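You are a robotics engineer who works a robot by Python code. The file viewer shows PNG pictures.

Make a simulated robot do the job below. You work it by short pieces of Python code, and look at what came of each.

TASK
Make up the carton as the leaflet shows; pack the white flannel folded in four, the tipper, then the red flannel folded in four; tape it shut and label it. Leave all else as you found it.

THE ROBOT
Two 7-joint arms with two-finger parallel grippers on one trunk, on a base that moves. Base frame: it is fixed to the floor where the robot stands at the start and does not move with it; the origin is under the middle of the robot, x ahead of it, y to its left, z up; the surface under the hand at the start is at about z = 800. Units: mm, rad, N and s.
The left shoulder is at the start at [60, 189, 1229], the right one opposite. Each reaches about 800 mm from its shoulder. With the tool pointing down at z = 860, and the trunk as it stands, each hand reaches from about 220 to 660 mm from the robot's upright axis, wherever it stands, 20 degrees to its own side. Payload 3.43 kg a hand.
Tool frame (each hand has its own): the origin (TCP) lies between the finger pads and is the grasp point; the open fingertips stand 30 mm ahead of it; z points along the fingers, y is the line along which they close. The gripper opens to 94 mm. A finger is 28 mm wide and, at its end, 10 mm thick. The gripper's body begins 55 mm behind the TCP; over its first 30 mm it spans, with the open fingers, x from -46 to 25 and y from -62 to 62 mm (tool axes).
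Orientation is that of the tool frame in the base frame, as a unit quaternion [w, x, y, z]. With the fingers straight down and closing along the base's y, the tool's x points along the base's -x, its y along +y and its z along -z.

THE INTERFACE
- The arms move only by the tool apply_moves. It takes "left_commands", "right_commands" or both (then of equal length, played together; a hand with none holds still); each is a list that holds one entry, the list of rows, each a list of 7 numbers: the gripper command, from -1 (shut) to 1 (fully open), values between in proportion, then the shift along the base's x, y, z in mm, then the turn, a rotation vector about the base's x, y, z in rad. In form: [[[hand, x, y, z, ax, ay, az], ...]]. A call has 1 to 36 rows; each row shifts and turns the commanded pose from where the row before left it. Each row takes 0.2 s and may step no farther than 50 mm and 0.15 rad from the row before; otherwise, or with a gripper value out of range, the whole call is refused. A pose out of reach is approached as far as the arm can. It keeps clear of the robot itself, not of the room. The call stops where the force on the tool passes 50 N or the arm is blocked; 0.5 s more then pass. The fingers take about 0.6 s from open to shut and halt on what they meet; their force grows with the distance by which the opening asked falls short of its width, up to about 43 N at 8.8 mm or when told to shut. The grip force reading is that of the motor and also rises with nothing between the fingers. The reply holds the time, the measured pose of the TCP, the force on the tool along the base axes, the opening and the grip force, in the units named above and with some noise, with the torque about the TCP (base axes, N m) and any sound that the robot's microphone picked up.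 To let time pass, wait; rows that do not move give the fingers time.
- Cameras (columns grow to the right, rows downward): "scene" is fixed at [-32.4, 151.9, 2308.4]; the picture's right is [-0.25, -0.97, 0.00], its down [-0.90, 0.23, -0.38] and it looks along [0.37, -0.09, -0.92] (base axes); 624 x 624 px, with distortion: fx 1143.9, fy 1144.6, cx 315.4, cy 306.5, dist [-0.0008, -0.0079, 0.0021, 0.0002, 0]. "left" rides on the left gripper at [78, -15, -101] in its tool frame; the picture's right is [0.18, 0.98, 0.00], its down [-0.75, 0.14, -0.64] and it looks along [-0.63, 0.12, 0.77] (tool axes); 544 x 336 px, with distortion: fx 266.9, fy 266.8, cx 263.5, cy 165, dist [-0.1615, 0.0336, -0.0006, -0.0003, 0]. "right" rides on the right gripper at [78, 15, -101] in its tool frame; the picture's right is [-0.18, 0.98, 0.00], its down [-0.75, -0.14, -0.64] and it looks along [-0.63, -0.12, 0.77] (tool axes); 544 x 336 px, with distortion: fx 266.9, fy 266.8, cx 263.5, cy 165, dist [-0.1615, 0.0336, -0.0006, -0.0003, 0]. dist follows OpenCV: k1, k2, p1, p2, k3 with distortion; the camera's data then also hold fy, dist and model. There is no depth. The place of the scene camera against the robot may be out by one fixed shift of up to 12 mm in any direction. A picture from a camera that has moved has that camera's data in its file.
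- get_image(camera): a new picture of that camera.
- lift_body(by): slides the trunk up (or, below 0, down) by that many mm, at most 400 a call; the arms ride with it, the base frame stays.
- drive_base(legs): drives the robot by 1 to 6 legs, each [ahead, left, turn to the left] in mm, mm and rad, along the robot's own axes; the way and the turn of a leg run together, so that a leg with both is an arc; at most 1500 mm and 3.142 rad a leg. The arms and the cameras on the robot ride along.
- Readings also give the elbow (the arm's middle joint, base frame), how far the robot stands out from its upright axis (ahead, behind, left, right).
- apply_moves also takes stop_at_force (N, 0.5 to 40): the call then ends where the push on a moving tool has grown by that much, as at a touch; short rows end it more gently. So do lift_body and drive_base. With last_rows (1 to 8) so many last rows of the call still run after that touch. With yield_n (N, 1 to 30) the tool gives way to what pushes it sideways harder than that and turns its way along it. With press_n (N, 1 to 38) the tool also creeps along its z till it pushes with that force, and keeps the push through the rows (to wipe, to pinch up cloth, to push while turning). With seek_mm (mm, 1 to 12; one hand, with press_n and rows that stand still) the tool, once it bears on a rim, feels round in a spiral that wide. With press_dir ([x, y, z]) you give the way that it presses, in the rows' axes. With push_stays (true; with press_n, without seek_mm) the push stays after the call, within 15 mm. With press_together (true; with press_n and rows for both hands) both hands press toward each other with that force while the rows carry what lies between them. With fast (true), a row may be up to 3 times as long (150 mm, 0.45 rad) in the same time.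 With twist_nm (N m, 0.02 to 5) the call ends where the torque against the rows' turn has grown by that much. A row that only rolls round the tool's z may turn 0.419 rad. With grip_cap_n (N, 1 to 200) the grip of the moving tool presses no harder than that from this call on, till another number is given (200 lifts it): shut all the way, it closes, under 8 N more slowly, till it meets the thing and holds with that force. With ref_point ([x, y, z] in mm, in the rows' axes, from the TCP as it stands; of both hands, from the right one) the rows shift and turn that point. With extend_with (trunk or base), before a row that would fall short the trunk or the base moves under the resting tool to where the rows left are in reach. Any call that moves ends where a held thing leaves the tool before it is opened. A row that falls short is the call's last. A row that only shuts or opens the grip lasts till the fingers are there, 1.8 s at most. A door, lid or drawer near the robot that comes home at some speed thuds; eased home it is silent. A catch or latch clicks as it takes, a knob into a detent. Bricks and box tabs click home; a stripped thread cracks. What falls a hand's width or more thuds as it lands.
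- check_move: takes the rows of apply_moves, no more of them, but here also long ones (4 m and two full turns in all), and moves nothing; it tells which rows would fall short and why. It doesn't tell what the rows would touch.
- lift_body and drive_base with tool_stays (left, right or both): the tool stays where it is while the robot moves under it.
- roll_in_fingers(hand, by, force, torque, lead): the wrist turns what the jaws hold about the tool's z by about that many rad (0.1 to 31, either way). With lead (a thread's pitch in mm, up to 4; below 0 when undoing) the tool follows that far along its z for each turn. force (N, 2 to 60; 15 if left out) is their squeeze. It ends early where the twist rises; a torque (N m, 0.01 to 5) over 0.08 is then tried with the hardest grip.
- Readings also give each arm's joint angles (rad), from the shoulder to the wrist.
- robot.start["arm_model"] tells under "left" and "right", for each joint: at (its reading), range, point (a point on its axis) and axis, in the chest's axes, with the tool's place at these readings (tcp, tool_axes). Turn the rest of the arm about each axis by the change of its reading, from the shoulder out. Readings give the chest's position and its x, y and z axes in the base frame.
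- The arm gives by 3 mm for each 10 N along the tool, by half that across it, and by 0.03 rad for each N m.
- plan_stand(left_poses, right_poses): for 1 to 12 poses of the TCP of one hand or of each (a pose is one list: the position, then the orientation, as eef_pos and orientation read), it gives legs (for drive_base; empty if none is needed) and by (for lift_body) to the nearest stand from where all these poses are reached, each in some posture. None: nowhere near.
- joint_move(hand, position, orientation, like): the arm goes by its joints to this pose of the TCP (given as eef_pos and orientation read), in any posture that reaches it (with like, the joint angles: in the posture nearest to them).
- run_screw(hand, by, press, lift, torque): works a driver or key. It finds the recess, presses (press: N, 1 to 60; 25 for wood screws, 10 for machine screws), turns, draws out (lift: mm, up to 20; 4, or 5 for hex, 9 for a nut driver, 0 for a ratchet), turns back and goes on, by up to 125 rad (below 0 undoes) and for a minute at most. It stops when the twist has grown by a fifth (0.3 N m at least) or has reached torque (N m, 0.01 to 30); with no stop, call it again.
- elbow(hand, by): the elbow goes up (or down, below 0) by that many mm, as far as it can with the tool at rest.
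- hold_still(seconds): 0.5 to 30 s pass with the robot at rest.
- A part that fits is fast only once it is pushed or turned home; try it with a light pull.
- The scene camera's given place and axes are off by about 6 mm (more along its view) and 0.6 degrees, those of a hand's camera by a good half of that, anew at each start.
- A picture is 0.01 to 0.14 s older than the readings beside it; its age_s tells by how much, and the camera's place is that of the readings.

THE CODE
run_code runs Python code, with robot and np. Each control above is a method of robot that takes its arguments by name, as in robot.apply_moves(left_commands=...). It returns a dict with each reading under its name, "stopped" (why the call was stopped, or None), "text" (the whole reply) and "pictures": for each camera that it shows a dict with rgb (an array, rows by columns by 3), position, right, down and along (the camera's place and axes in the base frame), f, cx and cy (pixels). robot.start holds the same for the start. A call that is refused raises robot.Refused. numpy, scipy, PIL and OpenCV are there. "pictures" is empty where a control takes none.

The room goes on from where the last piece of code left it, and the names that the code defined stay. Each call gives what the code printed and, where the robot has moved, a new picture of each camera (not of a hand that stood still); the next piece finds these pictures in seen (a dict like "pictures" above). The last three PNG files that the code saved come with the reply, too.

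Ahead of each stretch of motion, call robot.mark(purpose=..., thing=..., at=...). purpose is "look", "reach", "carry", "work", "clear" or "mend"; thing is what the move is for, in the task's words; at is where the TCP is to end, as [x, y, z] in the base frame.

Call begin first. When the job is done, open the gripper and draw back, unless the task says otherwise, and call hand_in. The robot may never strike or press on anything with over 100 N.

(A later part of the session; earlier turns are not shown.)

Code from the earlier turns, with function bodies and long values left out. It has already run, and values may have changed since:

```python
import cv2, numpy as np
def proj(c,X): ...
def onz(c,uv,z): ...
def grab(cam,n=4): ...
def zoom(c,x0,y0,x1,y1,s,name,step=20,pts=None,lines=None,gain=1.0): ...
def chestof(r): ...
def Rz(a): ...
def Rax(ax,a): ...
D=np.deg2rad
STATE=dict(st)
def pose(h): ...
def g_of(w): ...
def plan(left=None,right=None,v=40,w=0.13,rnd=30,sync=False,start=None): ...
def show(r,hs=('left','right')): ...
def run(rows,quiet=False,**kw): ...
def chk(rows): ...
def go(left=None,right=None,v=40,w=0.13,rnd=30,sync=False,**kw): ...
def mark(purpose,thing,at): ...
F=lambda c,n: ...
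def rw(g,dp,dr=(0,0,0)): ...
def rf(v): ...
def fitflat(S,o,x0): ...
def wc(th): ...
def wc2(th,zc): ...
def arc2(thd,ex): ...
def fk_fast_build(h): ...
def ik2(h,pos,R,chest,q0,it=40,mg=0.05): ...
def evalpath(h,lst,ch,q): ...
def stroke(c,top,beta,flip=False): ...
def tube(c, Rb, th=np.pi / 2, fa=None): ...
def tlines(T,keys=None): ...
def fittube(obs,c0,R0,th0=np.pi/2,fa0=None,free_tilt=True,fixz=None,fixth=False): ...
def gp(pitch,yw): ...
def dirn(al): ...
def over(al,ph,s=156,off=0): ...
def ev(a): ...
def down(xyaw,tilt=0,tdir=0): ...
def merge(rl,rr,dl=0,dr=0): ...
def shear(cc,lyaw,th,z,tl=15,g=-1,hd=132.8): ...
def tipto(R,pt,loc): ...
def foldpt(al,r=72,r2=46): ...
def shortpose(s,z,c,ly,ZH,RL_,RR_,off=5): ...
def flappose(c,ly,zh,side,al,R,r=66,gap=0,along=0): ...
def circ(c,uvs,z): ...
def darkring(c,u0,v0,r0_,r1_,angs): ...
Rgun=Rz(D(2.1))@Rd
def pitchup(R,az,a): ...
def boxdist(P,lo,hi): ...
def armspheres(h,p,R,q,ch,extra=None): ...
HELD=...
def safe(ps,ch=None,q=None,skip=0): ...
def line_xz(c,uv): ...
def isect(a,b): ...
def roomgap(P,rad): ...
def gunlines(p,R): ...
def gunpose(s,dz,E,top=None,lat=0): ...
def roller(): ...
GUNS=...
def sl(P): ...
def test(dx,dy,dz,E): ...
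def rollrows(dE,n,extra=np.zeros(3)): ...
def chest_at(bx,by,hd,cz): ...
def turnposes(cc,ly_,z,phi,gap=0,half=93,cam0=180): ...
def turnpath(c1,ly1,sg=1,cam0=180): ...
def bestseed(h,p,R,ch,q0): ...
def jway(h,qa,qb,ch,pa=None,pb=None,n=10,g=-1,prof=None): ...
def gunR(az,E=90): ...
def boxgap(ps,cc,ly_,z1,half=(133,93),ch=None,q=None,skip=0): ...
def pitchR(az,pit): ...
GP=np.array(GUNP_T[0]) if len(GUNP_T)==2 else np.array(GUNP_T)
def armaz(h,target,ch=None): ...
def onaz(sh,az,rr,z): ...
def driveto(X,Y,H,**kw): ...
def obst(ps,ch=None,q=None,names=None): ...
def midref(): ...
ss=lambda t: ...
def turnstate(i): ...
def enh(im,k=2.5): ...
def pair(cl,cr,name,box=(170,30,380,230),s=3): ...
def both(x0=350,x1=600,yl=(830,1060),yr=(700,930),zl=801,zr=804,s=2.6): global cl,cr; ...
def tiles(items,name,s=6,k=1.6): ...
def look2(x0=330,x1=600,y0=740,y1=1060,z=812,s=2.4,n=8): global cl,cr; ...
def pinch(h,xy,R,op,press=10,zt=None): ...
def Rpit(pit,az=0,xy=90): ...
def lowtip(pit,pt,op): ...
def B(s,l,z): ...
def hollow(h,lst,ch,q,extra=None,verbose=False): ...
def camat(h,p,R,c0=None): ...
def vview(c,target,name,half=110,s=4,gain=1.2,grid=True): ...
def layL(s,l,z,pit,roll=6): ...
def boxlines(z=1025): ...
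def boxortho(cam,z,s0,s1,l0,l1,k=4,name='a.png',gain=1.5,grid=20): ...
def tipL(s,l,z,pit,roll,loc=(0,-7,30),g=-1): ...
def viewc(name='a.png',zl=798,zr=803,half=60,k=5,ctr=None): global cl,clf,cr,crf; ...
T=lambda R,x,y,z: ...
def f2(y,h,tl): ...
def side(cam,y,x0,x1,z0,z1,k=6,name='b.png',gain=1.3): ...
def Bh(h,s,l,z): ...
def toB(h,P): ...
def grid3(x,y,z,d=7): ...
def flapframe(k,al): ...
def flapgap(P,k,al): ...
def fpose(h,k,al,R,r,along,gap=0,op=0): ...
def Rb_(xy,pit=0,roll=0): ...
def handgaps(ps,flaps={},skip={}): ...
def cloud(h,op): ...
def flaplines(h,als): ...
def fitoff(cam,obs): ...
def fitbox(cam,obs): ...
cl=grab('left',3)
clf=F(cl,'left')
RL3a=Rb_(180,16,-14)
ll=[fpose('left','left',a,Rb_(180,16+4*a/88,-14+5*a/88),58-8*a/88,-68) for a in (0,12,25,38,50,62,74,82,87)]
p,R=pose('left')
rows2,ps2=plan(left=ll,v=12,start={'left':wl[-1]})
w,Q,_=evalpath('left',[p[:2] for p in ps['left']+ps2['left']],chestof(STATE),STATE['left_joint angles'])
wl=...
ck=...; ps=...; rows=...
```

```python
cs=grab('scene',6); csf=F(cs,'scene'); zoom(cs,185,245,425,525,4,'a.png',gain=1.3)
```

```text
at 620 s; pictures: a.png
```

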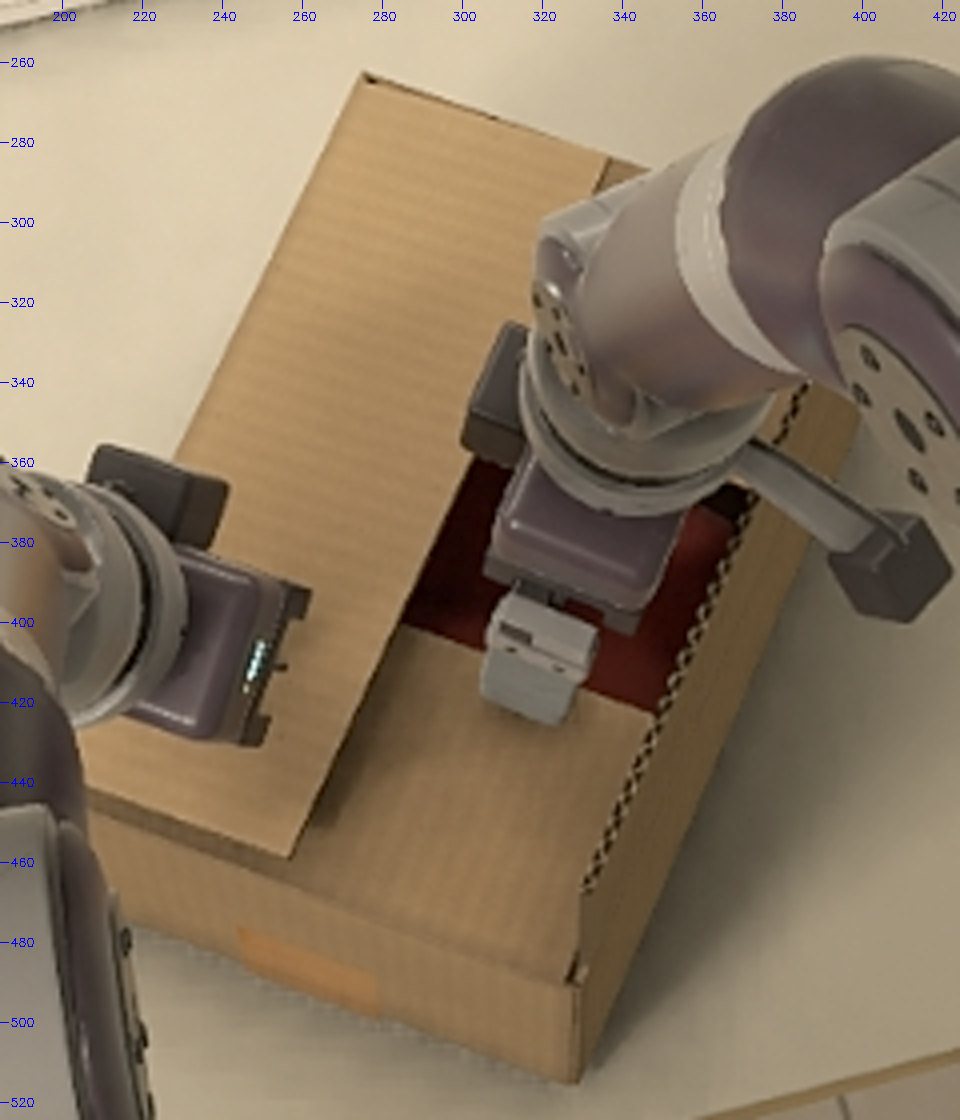

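```python
o=fitbox(csf,[((-127,-88.5,1024),(331,466.5)),((-131,-91,801),(329.5,515.5)),((131,91,936),(275,262.5)),((-130,-87,935),(327,490)),((127,0,945),(337,284)),((-127,0,945),(257,459))])
c=np.array([o[0],o[1],0]); ly=-36.0; e1=ev(ly); e2=ev(ly+90)
RRn=Rb_(-90,0,6); RRl2=Rb_(-90,0,20)
rl=[fpose('right','right',a,RRl2,60,40,op=94) for a in (0,12,25,38,50,62,74,82,88)]
p,R=pose('right')
wr=[(p+[0,0,55],R,1),(Bh('right',15,-55,1080),Rb_(-90,0,12),1),(Bh('right',40,-130,1076),RRl2,1),fpose('right','right',0,RRl2,60,40,7,op=94)]
mark('reach','carton long flaps',wr[-1][0])
rows,ps=plan(right=wr,v=28,rnd=16); handgaps(ps,{'right':0}); safe(ps); obst(ps); ck=chk(rows)
rows2,ps2=plan(right=rl,v=12,start={'right':wr[-1]}); handgaps(ps2)
if 'short' not in ck['text']: r=run(rows); show(r,['left'])
```

```text
[464.6  55.5 -35.7] [-2.   1.9 -0.9  0.9 -0.9 -2.2 -0.5 -0.5  0.1 -0.8  4.2  0.3]
handgaps {'hands': (19, 0), ('right', 'right'): (7, 9)}
gaps {'arms': (6, 0)}
obst {}
10 rows: every row is in reach
handgaps {'hands': (57, 9)}
t=622.2 stopped: None
  right [ 431.2  -68.1 1025.1] z [ 0.2   0.28 -0.94] F [-0.2, 0.1, 0.1] T [0.01, 0.01, 0.0] open 94.0 0.1 q [0.14, 0.12, 0.64, 1.96, 0.93, 0.35, -1.78]
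  > right joints allow a turn about the tool's z of: [5.061, -1.571]
  > stops so far: 1
t=622.2 stopped: None
  left [428.7 143.3 971.1] z [ 0.18 -0.32 -0.93] F [-0.5, -0.9, 6.7] T [-0.21, 0.14, -0.04] open 0.0 32.6 q [-0.25, 0.2, 1.04, 1.35, 0.79, 0.45, -1.23]
  > right joints allow a turn about the tool's z of: [5.061, -1.571]
  > stops so far: 1
at 622 s; pictures: scene, right
```

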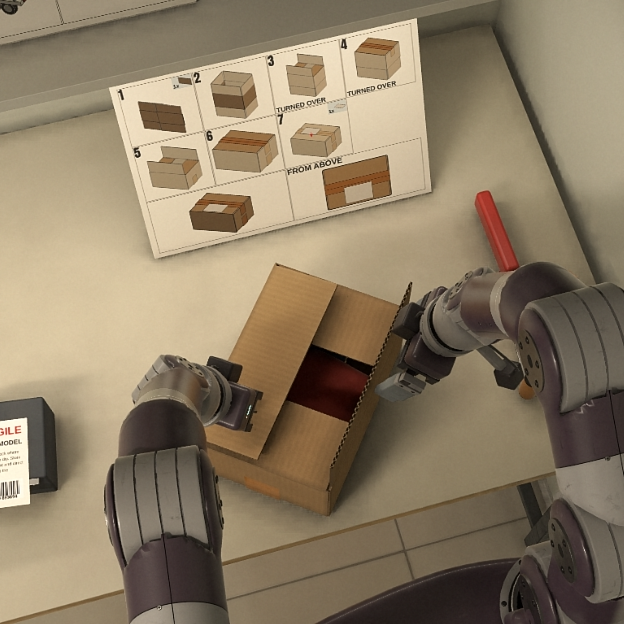

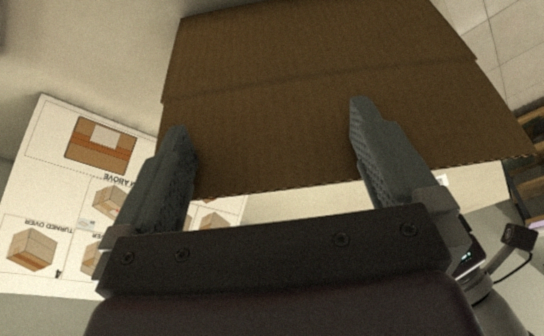

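```python
mark('work','carton long flaps',rl[-1][0])
rows,ps=plan(right=rl,v=12); ck=chk(rows)
if 'short' not in ck['text']: r=run(rows); show(r,['left'])
cs=grab('scene',6); csf=F(cs,'scene'); zoom(cs,185,245,425,525,4,'a.png',gain=1.3); cl=grab('left',3); zoom(cl,60,0,460,220,2,'b.png',gain=1.2)
```

```text
10 rows: every row is in reach
t=624.6 stopped: None
  right [475.5  -1.  979.1] z [ 0.19  0.3  -0.93] F [-3.4, 2.9, 12.2] T [0.69, 0.47, 0.08] open 94.0 0.7 q [-0.03, 0.39, 0.61, 1.74, 1.07, 0.3, -1.75]
  > right joints allow a turn about the tool's z of: [5.061, -1.92]
  > stops so far: 1
t=624.6 stopped: None
  left [429.  144.4 970.7] z [ 0.19 -0.32 -0.93] F [2.1, 0.2, 5.1] T [-0.15, 0.07, -0.05] open 0.0 33.2 q [-0.25, 0.21, 1.04, 1.34, 0.79, 0.44, -1.24]
  > right joints allow a turn about the tool's z of: [5.061, -1.92]
  > stops so far: 1
at 625 s; pictures: scene, right, a.png, b.png
```

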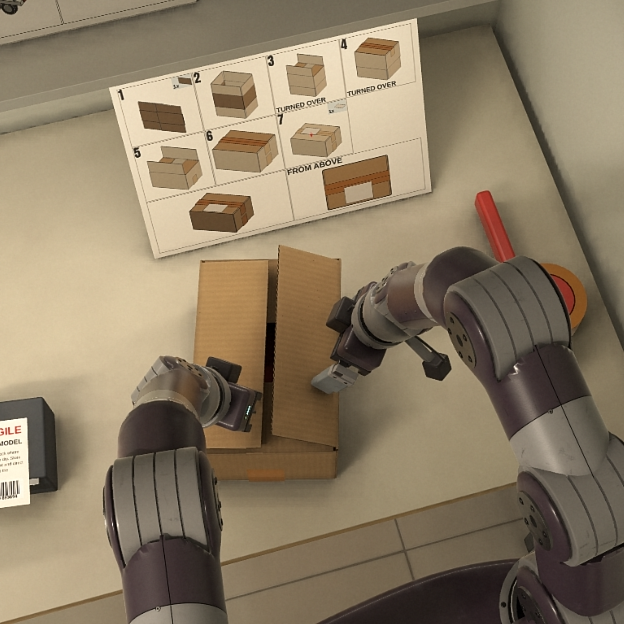

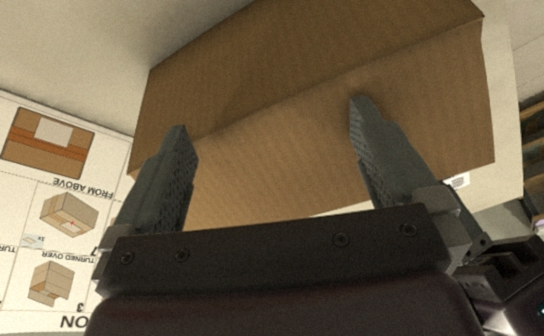

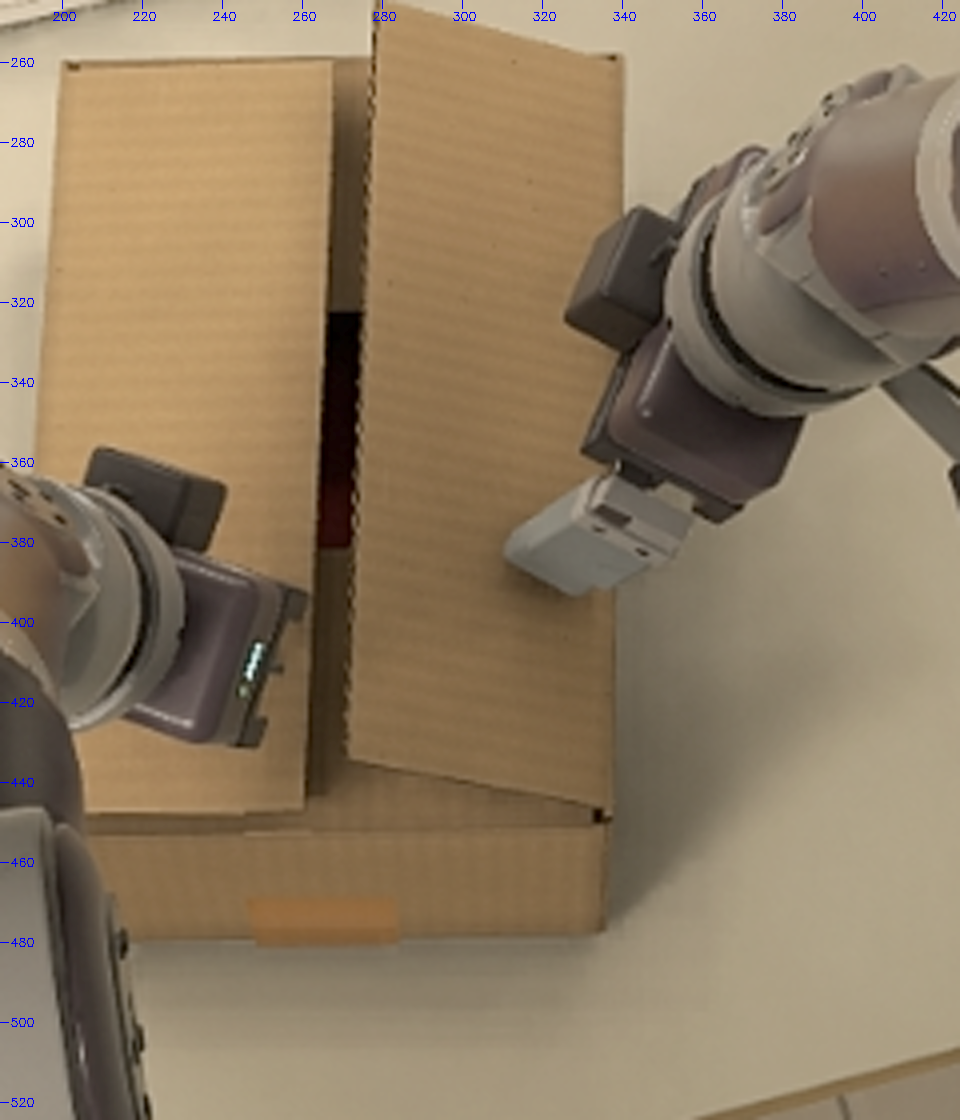

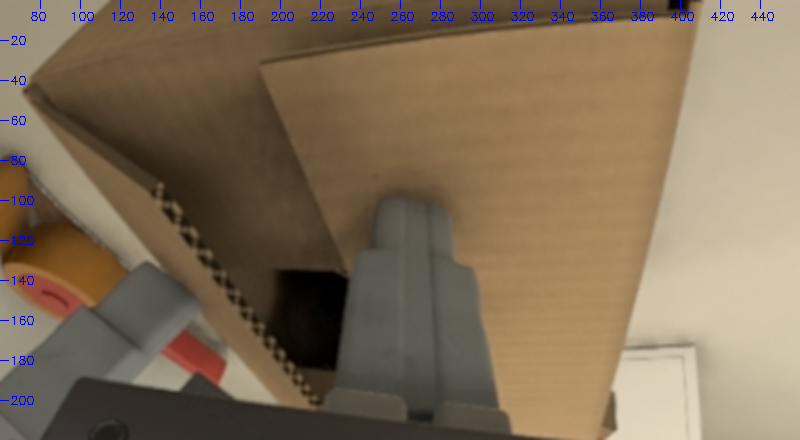

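```python
o=fitbox(csf,[((131,91,936),(200,259.5)),((131,-91,936),(340.5,258.5)),((-131,-91,935),(337,450)),((-131,-91,801),(335,477.5))])
c=np.array([o[0],o[1],0]); ly=float(o[2]); e1=ev(ly); e2=ev(ly+90)
for al in(50,55,60):
    h0,dv,no,ax,hw=flapframe('right',al); print(al,proj(csf,[B(*(h0+89.7*dv+b*ax)) for b in(hw,-hw)]).round(1).tolist())
for al in(80,85):
    h0,dv,no,ax,hw=flapframe('left',al); print(al,proj(csf,[B(*(h0+89.7*dv+b*ax)) for b in(hw,-hw)]).round(1).tolist())
for h in('left','right'): p,R=pose(h); print(h,toB(h,p+np.array([[0,0,30],[0,52,30],[0,-52,30]])@R.T).round(1).tolist())
print(onz(csf,(240,451.5),936),onz(csf,(334,451),936), onz(csf,(225,479.5),800),onz(csf,(335,477.5),800))
```

```text
[502.   91.  -14.6] [ 0.9 -2.1 -2.3  0.1  0.3  0.7  1.   1.1]
50 [[283.1, 241.3], [278.1, 433.0]]
55 [[279.5, 243.4], [274.2, 434.4]]
60 [[276.4, 245.6], [270.9, 436.0]]
80 [[268.8, 255.5], [262.9, 442.9]]
85 [[269.9, 258.0], [264.1, 444.7]]
left [[-72.2, 24.8, 947.9], [-53.0, 72.5, 939.7], [-91.3, -22.8, 956.0]]
right [[-3.1, -84.6, 949.1], [-51.6, -65.7, 950.1], [45.3, -103.5, 948.0]]
[380.027 152.733 936.   ] [352.688  40.069 936.   ] [387.249 180.808 800.   ] [354.308  36.803 800.   ]
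at 625 s; pictures: none, as the robot has not moved
```

```python
RRl2=Rb_(-90,0,20)
rl=[fpose('right','right',a,RRl2,58,-2) for a in (28,40,52,64,76,84,88)]
p,R=pose('right')
wr=[(p+[0,0,14]-6*e2,R,1),rl[0]]
rows,ps=plan(right=wr,v=10,w=0.08,rnd=5); handgaps(ps); ck=chk(rows)
rows2,ps2=plan(right=rl[1:],v=10,start={'right':rl[0]}); handgaps(ps2)
for q_ in ps['right']:
    C=toB('right',q_[0]+cloud('right',(q_[2]+1)*47)@q_[1].T); print([a for a in range(10,70,2) if flapgap(C,'right',a)>0.5 and np.all(((C-flapframe('right',a)[0])@flapframe('right',a)[2])[(C[:,2]<1030)&(C[:,2]>940)]>0)][:1],end='')
```

```text
handgaps {'hands': (60, 0)}
7 rows: every row is in reach
handgaps {'hands': (26, 6)}
[58][46][38][34][30][30][30]
at 625 s; pictures: scene
```

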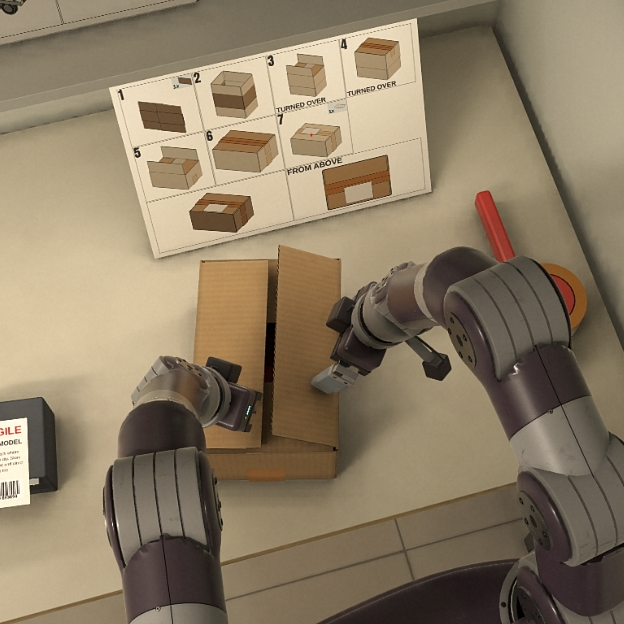

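```python
mark('mend','carton long flaps',rl[-1][0])
rr=merge([rw(-1,[0,0,-3]),rw(-1,[0,0,-3])],rows['right'],0,1); r=run(rr)
cs=grab('scene',3); csf=F(cs,'scene'); zoom(csf,185,225,425,505,3,'a.png',gain=1.3,lines=[(B(s0,l0,z0),B(s1,l1,z1)) for (s0,l0,z0),(s1,l1,z1) in[((131,91,936),(131,-91,936)),((131,91,936),(-131,91,936)),((-131,-91,801),(-131,91,801)),((-131,-91,801),(-131,-91,936))]])
```

```text
t=626.4 stopped: None
  left [430.7 144.2 964.7] z [ 0.19 -0.32 -0.93] F [0.8, 1.8, 4.4] T [-0.14, 0.09, -0.06] open 0.0 33.0 q [-0.25, 0.22, 1.05, 1.33, 0.8, 0.44, -1.25]
  right [ 484.6   10.8 1018.1] z [ 0.1   0.31 -0.95] F [-0.3, 0.1, 0.1] T [0.0, -0.02, -0.02] open 0.0 32.4 q [-0.04, 0.44, 0.4, 1.75, 0.68, 0.47, -1.7]
  > left joints allow a turn about the tool's z of: [2.094, -4.712]
  > right joints allow a turn about the tool's z of: [4.712, -1.396]
  > stops so far: 1
at 626 s; pictures: scene, right, left, a.png
```

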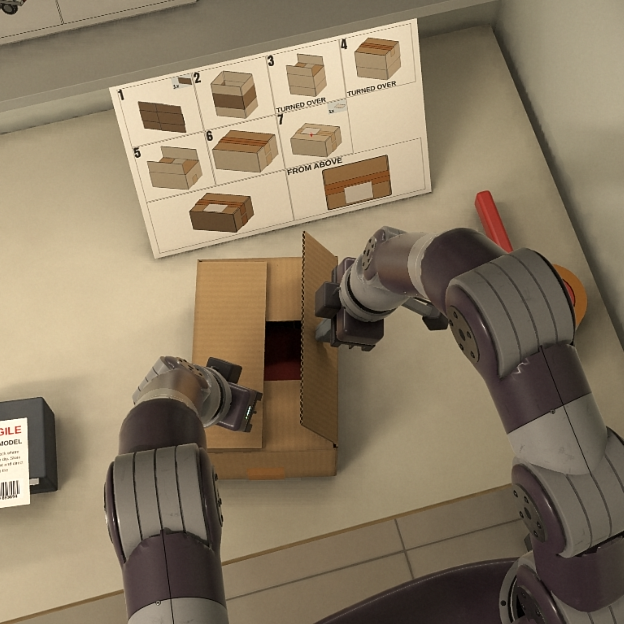

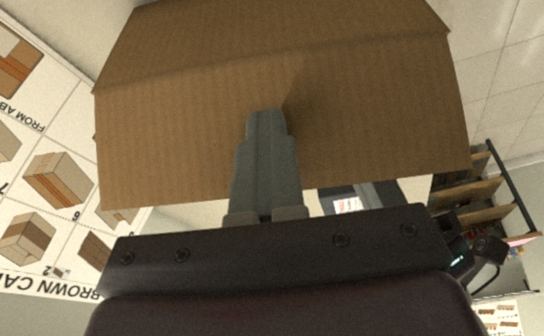

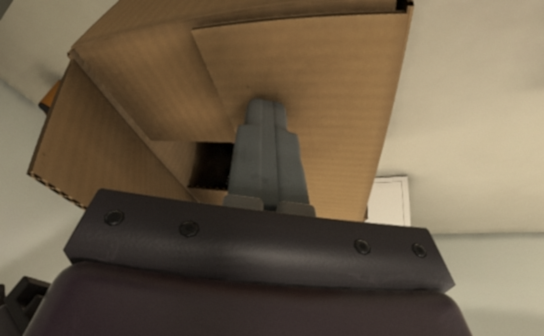

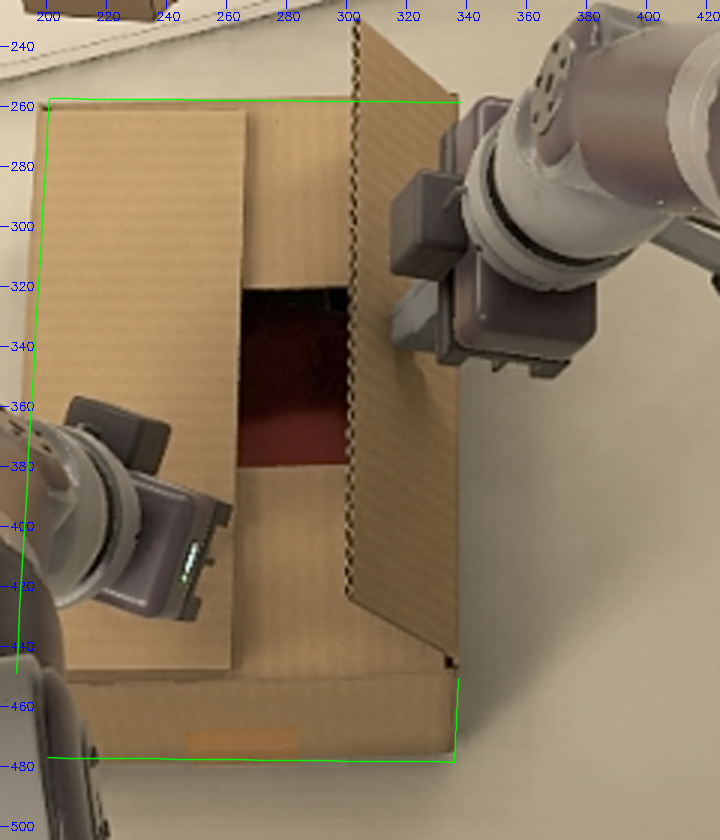

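```python
c=np.array([504,92.5,0]); ly=-13.8; e1=ev(ly); e2=ev(ly+90); RRl2=Rb_(-90,0,20)
rl=[fpose('right','right',a,RRl2,58,-4) for a in (40,52,64,76,84,89)]
mark('work','carton long flaps',rl[-1][0])
rows,ps=plan(right=rl,v=10); handgaps(ps)
rr=merge([rw(-1,[0,0,-3])],rows['right'],0,1); r=run(rr)
cs=grab('scene',3); csf=F(cs,'scene')
def boxwire(h=None,top=938):
    f=(lambda s,l,z:Bh(h,s,l,z)) if h else B
    Q=[(131,91),(131,-91),(-131,-91),(-131,91)]
    return [(f(*Q[i],top),f(*Q[(i+1)%4],top)) for i in range(4)]+[(f(-131,-91,801),f(-131,91,801)),(f(-131,-91,801),f(-131,-91,top)),(f(131,0,top),f(-131,0,top))]
zoom(csf,175,235,425,505,4,'a.png',gain=1.3,lines=boxwire())
```

```text
handgaps {'hands': (23, 7)}
t=628.5 stopped: None
  left [430.3 144.1 963.3] z [ 0.19 -0.32 -0.93] F [1.9, 2.9, 8.9] T [-0.09, 0.07, -0.07] open 0.0 33.3 q [-0.25, 0.22, 1.06, 1.32, 0.81, 0.43, -1.25]
  right [493.8  50.7 976. ] z [ 0.09  0.33 -0.94] F [-1.6, -3.3, 7.3] T [-0.14, 0.05, -0.01] open 0.0 32.1 q [-0.12, 0.57, 0.45, 1.62, 0.78, 0.42, -1.74]
  > left joints allow a turn about the tool's z of: [1.92, -4.712]
  > right joints allow a turn about the tool's z of: [4.887, -1.396]
  > stops so far: 1
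at 629 s; pictures: scene, right, a.png
```

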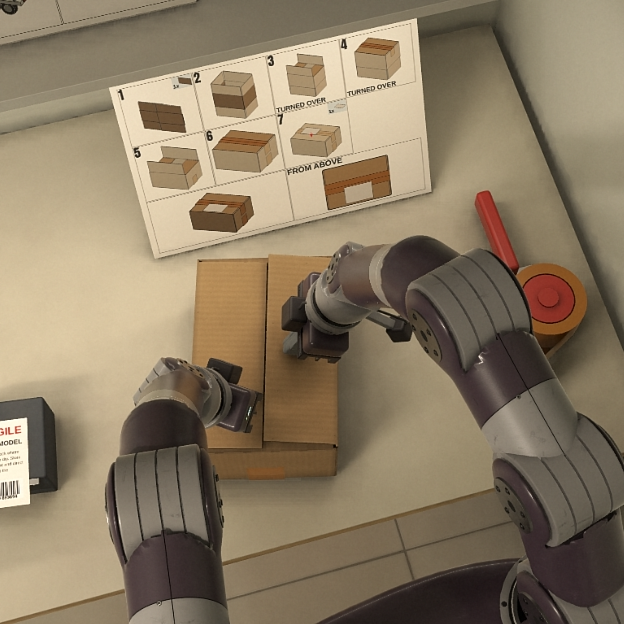

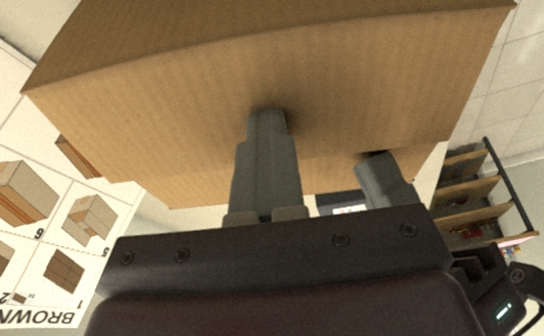

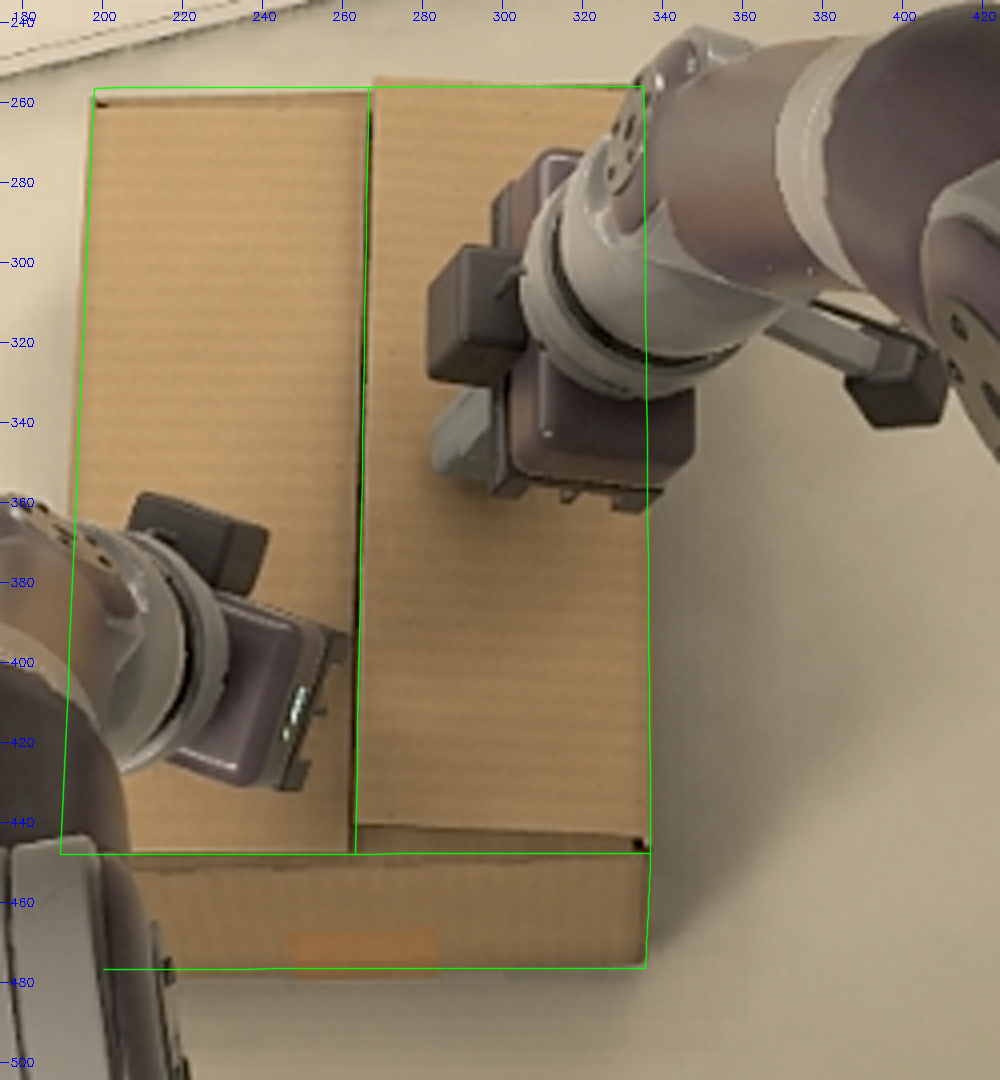

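```python
r=run({'right':[rw(-1,[0,0,-2])]*4},stop_at_force=4)
p,R=pose('left'); tp=np.array([[x,y,z] for x,z in((-12,30),(12,30),(-14,28),(14,28)) for y in(-8.5,8.5)]); zl=(p+tp@R.T)[:,2].min(); print('left low',zl,toB('left',p+30*R[:,2]))
p,R=pose('right'); print('right low',(p+tp@R.T)[:,2].min())
def lhold(s,l,roll,dz,op=94,pit=18):
    R=Rb_(180,pit,roll); t=np.array([[x,y,z] for x,z in((-12,30),(12,30),(-14,28),(14,28)) for y in(-op/2-8.5,op/2+8.5)])
    p=tipto(R,Bh('left',s,l,0),[0,0,30]); p[2]=zl+dz-(t@R.T)[:,2].min(); return (p,R,g_of(op) if op else -1)
wl=[lhold(-74,24,-8,1.5,14),lhold(-76,14,-5,1.5,54),lhold(-78,0,-3,1.5,94)]
rows,ps=plan(left=wl,v=8,w=0.07,rnd=0); handgaps(ps); handgaps({'left':[lhold(-78,0,0,0)]}); ck=chk(rows); print([round((x[0]+1)*47) for x in rows['left']])
```

```text
t=630.0 stopped: stopped in row 4 (right hand): the force on the tool changed by as much as was asked; the commanded pose now lies on the row's line, as far along as the tool got
  right [494.4  51.2 973.7] z [ 0.09  0.33 -0.94] F [-1.0, -1.2, 5.9] T [-0.06, -0.01, -0.01] open 0.0 32.3 q [-0.12, 0.57, 0.45, 1.62, 0.79, 0.42, -1.75]
  > right joints allow a turn about the tool's z of: [4.887, -1.396]
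  > stops so far: 1
  > stopped in row 4 (right hand): the force on the tool changed by as much as was asked; the commanded pose now lies on the row's line, as far along as the tool got
left low 931.7895777545621 [[-71.655  24.256 942.132]]
right low 941.3304686093722
handgaps {'hands': (10, 6)}
handgaps {'hands': (12, 0)}
10 rows: every row is in reach
[1, 4, 6, 9, 11, 14, 39, 64, 85, 94]
at 630 s; pictures: scene
```

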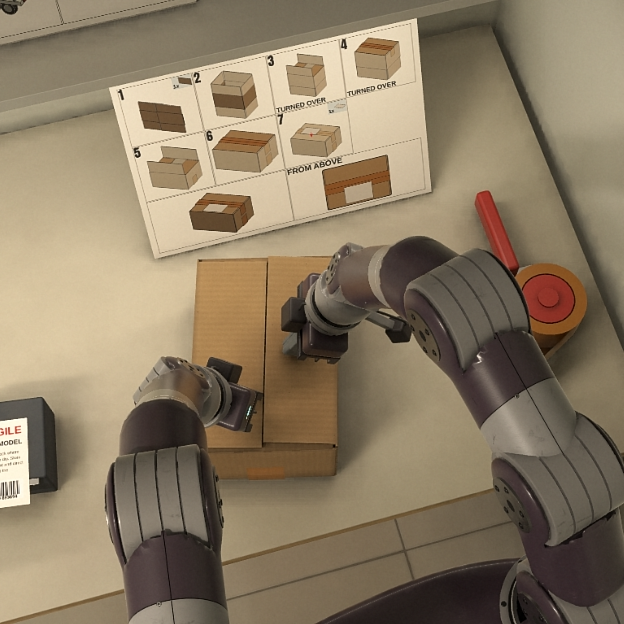

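```python
wl=[lhold(-78,22,-7,1.5,22,21),lhold(-82,12,-5,1.5,58,22),lhold(-84,0,-2.5,1.5,94,22),lhold(-84,0,0,-0.5,94,22)]
rows,ps=plan(left=wl,v=7,w=0.07,rnd=0)
for x in rows['left']:
    if (x[0]+1)*47<13: x[0]=-1
handgaps(ps); ck=chk(rows); print([round((x[0]+1)*47) for x in rows['left']])
mark('work','carton long flaps',wl[-1][0])
if 'short' not in ck['text']: r=run(rows); show(r,['right'])
```

```text
handgaps {'hands': (19, 5)}
11 rows: every row is in reach
[0, 0, 0, 14, 18, 21, 40, 60, 79, 94, 94]
t=632.6 stopped: None
  left [407.9 118.4 965. ] z [ 0.37 -0.09 -0.92] F [2.6, 3.8, 9.7] T [0.08, 0.15, -0.06] open 94.0 0.1 q [-0.5, 0.21, 0.9, 1.66, 0.98, -0.04, -0.91]
  > left joints allow a turn about the tool's z of: [2.793, -5.76]
  > stops so far: 1
t=632.6 stopped: None
  right [494.1  52.8 972.5] z [ 0.09  0.34 -0.94] F [-0.4, 0.8, 3.4] T [-0.01, 0.01, 0.0] open 0.0 31.7 q [-0.12, 0.57, 0.46, 1.61, 0.8, 0.42, -1.75]
  > left joints allow a turn about the tool's z of: [2.793, -5.76]
  > stops so far: 1
at 633 s; pictures: scene, left
```

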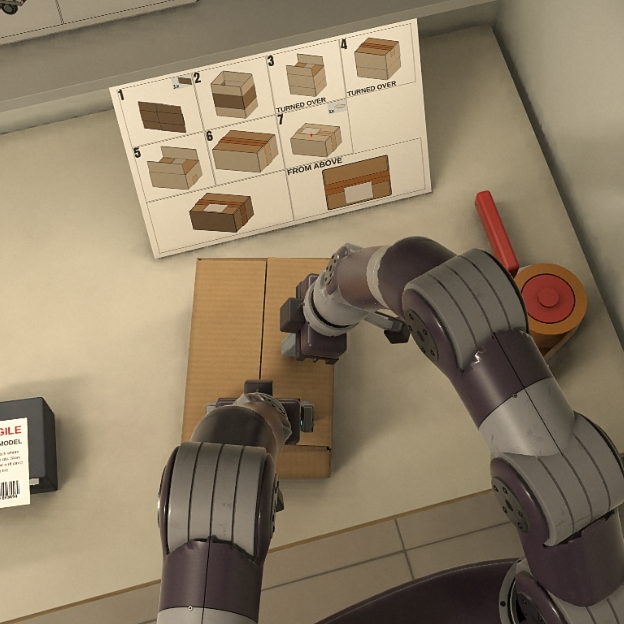

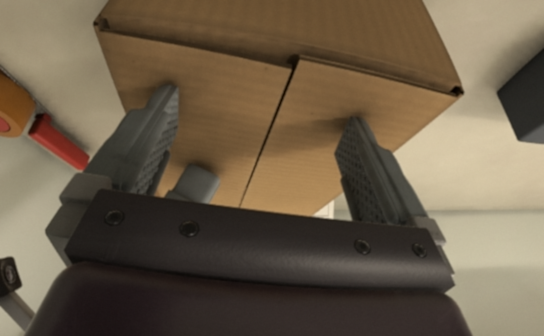

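```python
r=run({'left':[rw(1,[0,0,0])]*4},press_n=16,press_dir=[0,0,-1],push_stays=True)
p,R=pose('right'); g=g_of(68)
mark('reach','tape gun',GP)
rows,ps=plan(right=[(p+[2,-12,45],R,-1),((560,-150,1010),down(-150,8,-15),g),(GP+[-6,0,90],Rax([0,1,0],-D(3))@Rgun,g),(GP+[-1,0,45],Rgun,g)],v=38,w=0.145,rnd=30)
for x in rows['right']:
    if (x[0]+1)*47<13: x[0]=-1
safe(ps); obst(ps); handgaps(ps); boxgap(ps,c,ly,938); ck=chk(rows)
if 'short' not in ck['text']: r=run(rows); show(r,['left'])
cs=grab('scene',6); csf=F(cs,'scene'); zoom(csf,165,235,365,505,4,'a.png',gain=1.3)
```

```text
t=633.6 stopped: None
  left [407.7 118.4 963.5] z [ 0.37 -0.09 -0.92] F [1.4, 4.7, 14.7] T [0.0, 0.14, -0.05] open 93.8 0.1 q [-0.5, 0.2, 0.93, 1.64, 0.97, -0.04, -0.9]
  > left joints allow a turn about the tool's z of: [2.793, -5.76]
  > stops so far: 1
gaps {('right', 'wall'): (74, 12), ('right', 'table'): (51, 12), ('right', 'shelf'): (86, 9), 'arms': (28, 0)}
obst {('right', 'gun'): (-3, 12)}
handgaps {'hands': (29, 0)}
box gaps {'right': [17, 41, 41, 47, 58, 79, 105, 130, 134, 149, 174, 183, 182]}
13 rows: every row is in reach
t=637.0 stopped: None
  right [ 601.2 -276.8  884. ] z [-0.  0. -1.] F [0.3, -0.1, 0.1] T [0.02, 0.04, 0.02] open 67.8 0.0 q [0.45, 1.23, 0.12, 1.01, 0.0, 0.78, -0.31]
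  > right joints allow a turn about the tool's z of: [3.316, -2.618]
  > stops so far: 1
t=637.0 stopped: None
  left [407.7 118.3 963.5] z [ 0.37 -0.09 -0.92] F [0.6, 6.6, 15.4] T [-0.01, 0.19, -0.07] open 93.8 0.1 q [-0.5, 0.2, 0.93, 1.64, 0.97, -0.04, -0.9]
  > right joints allow a turn about the tool's z of: [3.316, -2.618]
  > stops so far: 1
at 637 s; pictures: scene, right, a.png
```

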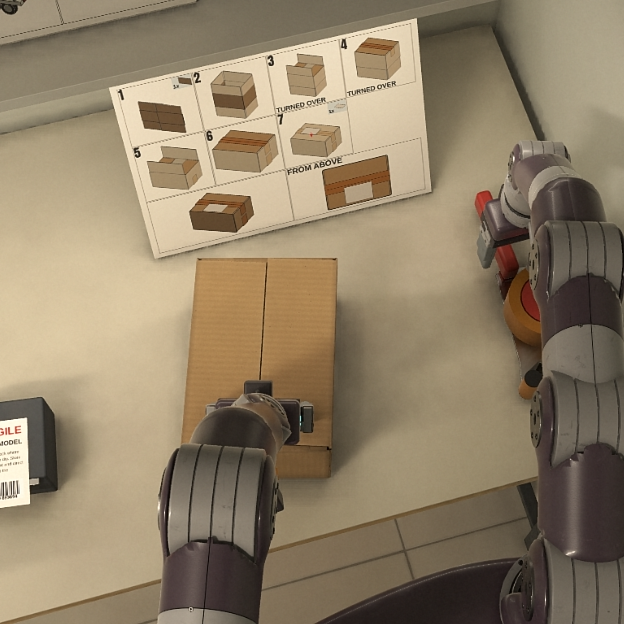

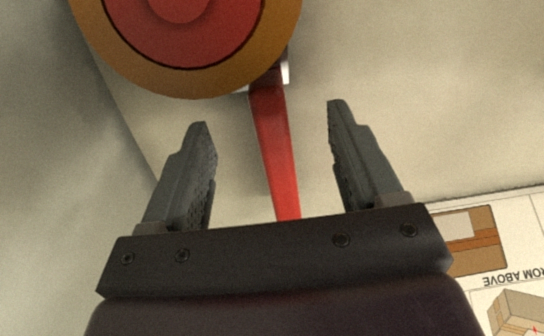

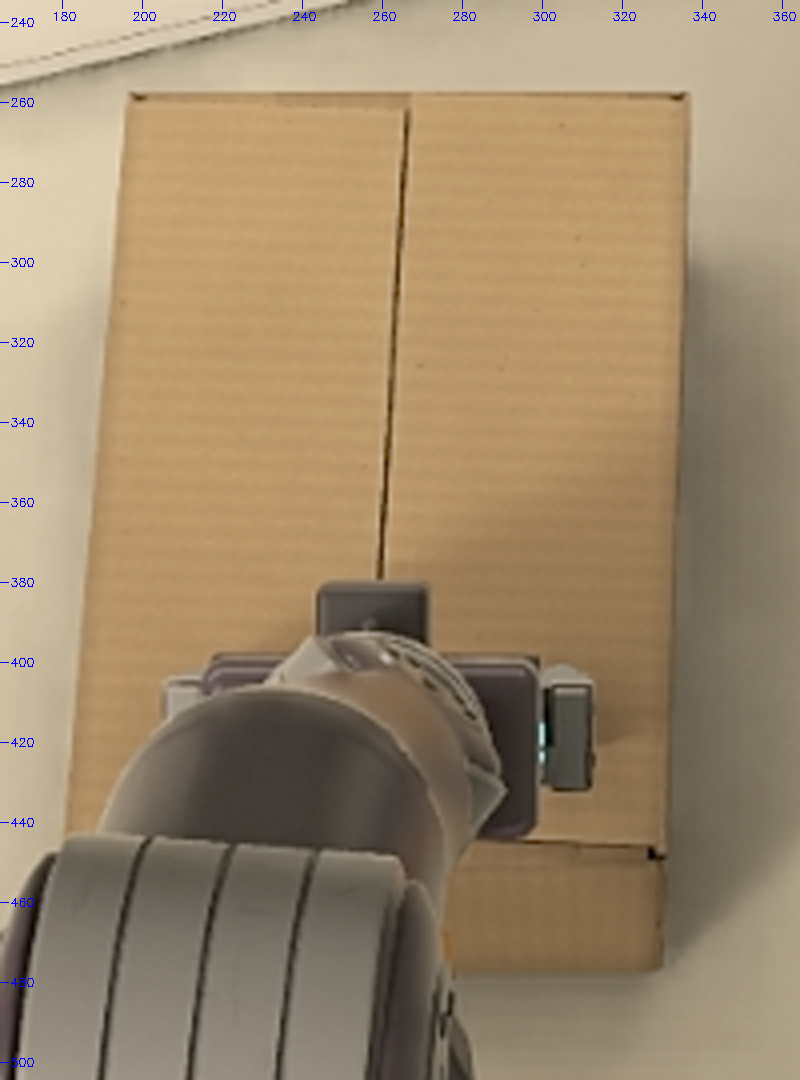

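```python
cr=grab('right',4); crf=F(cr,'right'); zoom(crf,40,0,400,230,3,'a.png',lines=gunlines(GP,Rgun)+[(GP+Rgun@np.array([60,0,-8]),GP+Rgun@np.array([-90,0,-8]))],gain=1.2)
o=fitbox(csf,[((131,91,937),(196.5,257.5)),((131,-91,937),(337,257.5)),((-131,-91,935),(330.5,449.5)),((-131,-91,801),(330,477))])
a=onz(csf,(266.3,262),938); b=onz(csf,(259.4,379),938); print(a,b,np.degrees(np.arctan2(*(a-b)[1::-1])))
print([onz(csf,u,937).round(1).tolist() for u in[(196.5,257.5),(337,257.5),(330.5,449.5),(180.7,443)]])
```

```text
[505.1  96.5 -15.2] [ 0.9 -2.2 -2.3  0.3  0.8  0.7  0.5  1. ]
[623.181  63.672 938.   ] [465.807 108.664 938.   ] -15.954861408445627
[[652.5, 151.9, 937.0], [607.4, -28.7, 937.0], [355.3, 43.9, 937.0], [408.0, 221.6, 937.0]]
at 637 s; pictures: a.png
```

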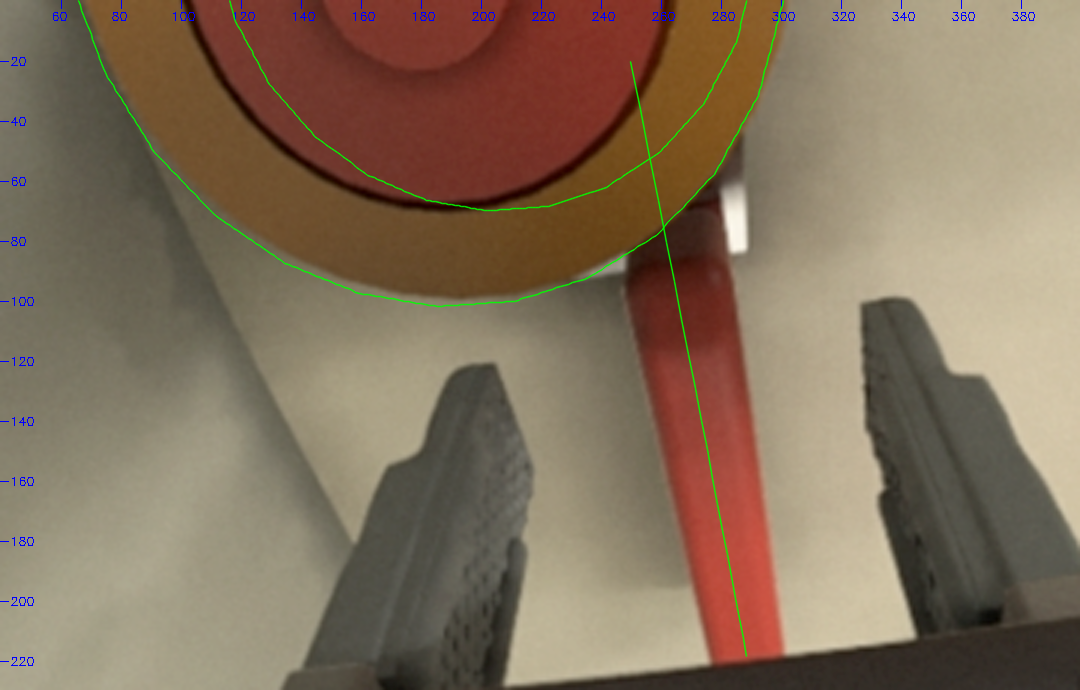

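```python
c=np.array([505.5,97.3,0]); ly=-15.9; e1=ev(ly); e2=ev(ly+90); TOP=940
TPATH=[(165,-55,82),(143,-55,82),(143,-5,82),(130,12,82),(60,12,82),(0,12,82),(-60,12,65),(-120,12,40),(-143,-5,40),(-143,-58,40),(-143,-58,55),(-165,-50,60)]
HELD['right']=GUNS
def bodygap(P,rad,ch):
    cp,cR=ch; Q=(P-cp)@cR; return min((boxdist(Q,np.array([-120,-170,-170]),np.array([150,170,200]))-rad)[7:].min(),(boxdist(Q,np.array([-120,-90,-1000]),np.array([90,90,-170]))-rad)[7:].min())
pl,Rl=pose('left'); qL=np.array(STATE['left_joint angles'])
for bx,by,hd,cz in[(-1,42,10,1200),(-30,40,10,1200),(-30,35,18,1200),(-50,30,18,1200),(-30,35,18,1130),(-40,80,10,1200),(-20,100,10,1200),(-40,60,18,1170)]:
    ch=chest_at(bx,by,hd,cz); lst=[gunpose(*t)[:2] for t in TPATH]
    best=None
    for j5,j6 in((1.5,-1.3),(-1.5,-1.3),(0,-1.2)):
        e,q0=bestseed('right',*lst[0],ch,[0,0.8,0.3,1.2,j5,j6,0]); w,Q,PTs=evalpath('right',lst,ch,q0)
        if best is None or w<best[0]: best=(w,Q)
    w,Q=best; bg=[]
    for (p_,R_),q in zip(lst,Q): _,_,P,rad=armspheres('right',p_,R_,q,ch,GUNS); bg.append(bodygap(P,rad,ch))
    ql,a,b,_=ik2('left',pl,Rl,ch,qL)
    print((bx,by,hd,cz),'err',round(w,1),'q0',Q[0].round(2),'q9',Q[9].round(2),'body',round(min(bg)),'L',round(a,1),ql[4:6].round(2))
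HELD['right']=None
```

```text
(-1, 42, 10, 1200) err 0.1 q0 [ 0.21  1.15  0.37  0.84 -1.4  -1.4   0.63] q9 [-0.59  0.27  1.48  1.71 -0.55 -1.84 -1.03] body -24 L 0.1 [ 0.97 -0.04]
(-30, 40, 10, 1200) err 0.2 q0 [ 0.21  1.28  0.35  0.55 -1.43 -1.37  0.8 ] q9 [-0.48  0.13  1.61  1.55 -0.64 -1.69 -0.96] body -18 L 0.0 [ 0.98 -0.02]
(-30, 35, 18, 1200) err 0.2 q0 [ 0.37  1.18  0.34  0.82 -1.41 -1.41  0.65] q9 [-0.39  0.27  1.47  1.72 -0.61 -1.84 -1.05] body -11 L 0.0 [ 0.98 -0.01]
(-50, 30, 18, 1200) err 0.1 q0 [ 0.36  1.39  0.    0.9  -1.42 -1.39  0.7 ] q9 [-0.33  0.69  0.95  2.   -0.71 -1.96 -1.18] body 9 L 0.1 [0.96 0.  ]
(-30, 35, 18, 1130) err 0.2 q0 [ 0.37  1.    0.34  0.93 -1.43 -1.4   0.72] q9 [-0.39 -0.07  1.38  2.   -0.59 -1.71 -0.96] body -39 L 0.0 [-0.04  0.12]
(-40, 80, 10, 1200) err 0.2 q0 [ 0.28  1.48 -0.02  0.71 -1.47 -1.43  0.82] q9 [-0.23  0.62  1.05  1.95 -0.94 -1.86 -1.25] body 8 L 0.1 [ 1.11 -0.06]
(-20, 100, 10, 1200) err 0.1 q0 [ 0.32  1.3   0.22  0.74 -1.49 -1.47  0.74] q9 [-0.15  0.32  1.44  1.78 -1.01 -1.79 -1.2 ] body -16 L 0.0 [ 1.15 -0.09]
(-40, 60, 18, 1170) err 0.2 q0 [ 0.41  1.16  0.3   0.8  -1.46 -1.43  0.73] q9 [-0.2   0.1   1.47  1.85 -0.8  -1.76 -1.07] body -10 L 0.0 [ 2.72 -0.07]
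at 637 s; pictures: none, as the robot has not moved
```

```python
r=go(right=[(GP+[0,0,14],Rgun,g_of(50)),(GP,Rgun,g_of(46))],v=18,rnd=0,quiet=True)
r=run({'right':[rw(-1,[0,0,0])]*2})
az,sh=armaz('right',GP); r0=np.linalg.norm(GP[:2]-sh[:2]); print(az,r0)
HELD['right']=GUNS
wp=[(GP+[0,0,35],Rgun,-1),(onaz(sh,az,r0+2,950),pitchR(az,12),-1),(onaz(sh,az,r0+5,1000),pitchR(az,33),-1),(onaz(sh,az,r0-8,1075),pitchR(az,62),-1),(onaz(sh,az,r0-10,1120),gunR(az,90),-1)]
rows,ps=plan(right=wp,v=30,w=0.12,rnd=15); safe(ps); ck=chk(rows)
w,Q,_=evalpath('right',[p[:2] for p in ps['right']],chestof(STATE),STATE['right_joint angles']); print(w,Q[::3,4].round(1),Q[::3,5].round(2))
```

```text
t=639.4 stopped: None
  right [ 602.  -274.6  839.1] z [-0.  0. -1.] F [-0.1, 0.1, 1.0] T [-0.09, 0.33, -0.08] open 26.2 42.7 q [0.45, 1.36, 0.11, 0.92, 0.0, 0.76, -0.31]
  > right joints allow a turn about the tool's z of: [3.316, -2.618]
  > stops so far: 1
-15.445591122132688 528.1491858484404
gaps {('right', 'wall'): (54, 0), ('right', 'table'): (15, 0), ('right', 'back'): (37, 0), ('right', 'shelf'): (57, 14)}
17 rows: every row is in reach
0.20091708970826677 [-0.  0. -0.  0.  0.  0.] [ 0.77  0.56  0.12 -0.37 -0.85 -1.31]
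at 639 s; pictures: scene, right
```

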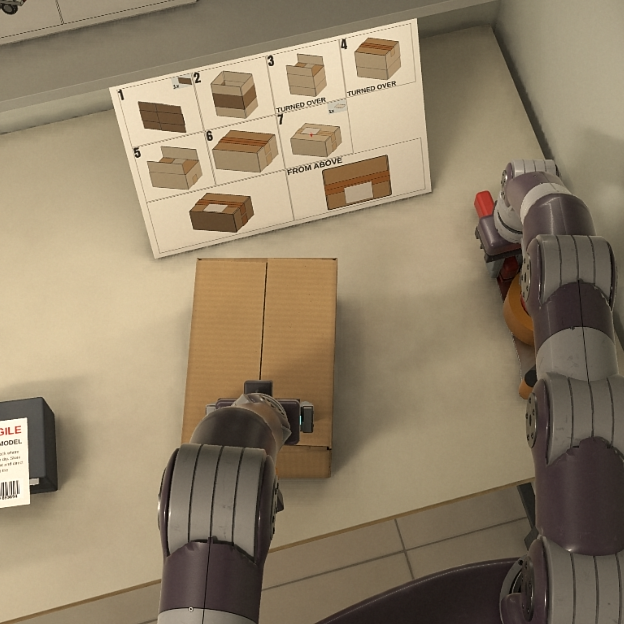

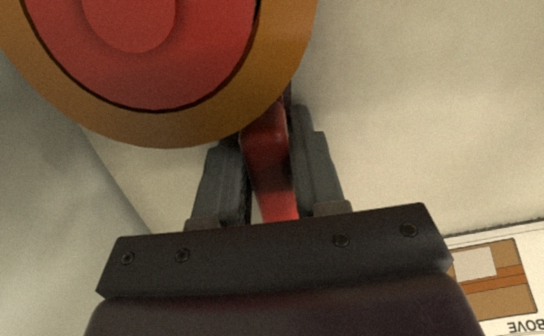

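```python
CRG=grab('right',3); PG=pose('right')
mark('carry','tape gun',gunpose(165,-55,82)[0])
r=run(rows)
if not r['stopped']:
    r=driveto(-42,88,12,tool_stays='left'); show(r)
    cr=grab('right',3); crf=F(cr,'right'); zoom(crf,0,0,544,260,2,'a.png',lines=gunlines(*pose('right')),gain=1.2)
```

```text
t=643.3 stopped: None
  right [ 591.6 -273.4 1119.8] z [ 0.96 -0.26 -0.  ] F [0.2, -0.2, -2.7] T [0.14, 0.22, 0.01] open 26.2 43.0 q [0.45, 0.46, 0.67, 1.83, -0.01, -1.39, -0.0]
  > right joints allow a turn about the tool's z of: [2.967, -2.967]
  > stops so far: 1
base [-40.2, 86.9, 0.208] chest [-38.0, 84.8, 1200.9]
t=645.2 stopped: None
  left [408.4 115.6 963.1] z [ 0.37 -0.09 -0.92] F [0.8, 2.0, 16.6] T [-0.08, 0.23, -0.07] open 93.8 0.1 q [-0.61, 0.76, 0.09, 1.92, 1.21, -0.07, -1.07]
  right [ 563.4 -208.2 1119.3] z [ 0.97 -0.23  0.  ] F [0.1, -0.3, -2.7] T [0.13, 0.22, 0.02] open 26.2 43.3 q [0.45, 0.46, 0.67, 1.83, -0.01, -1.39, -0.0]
  > stops so far: 1
at 645 s; pictures: scene, right, a.png
```

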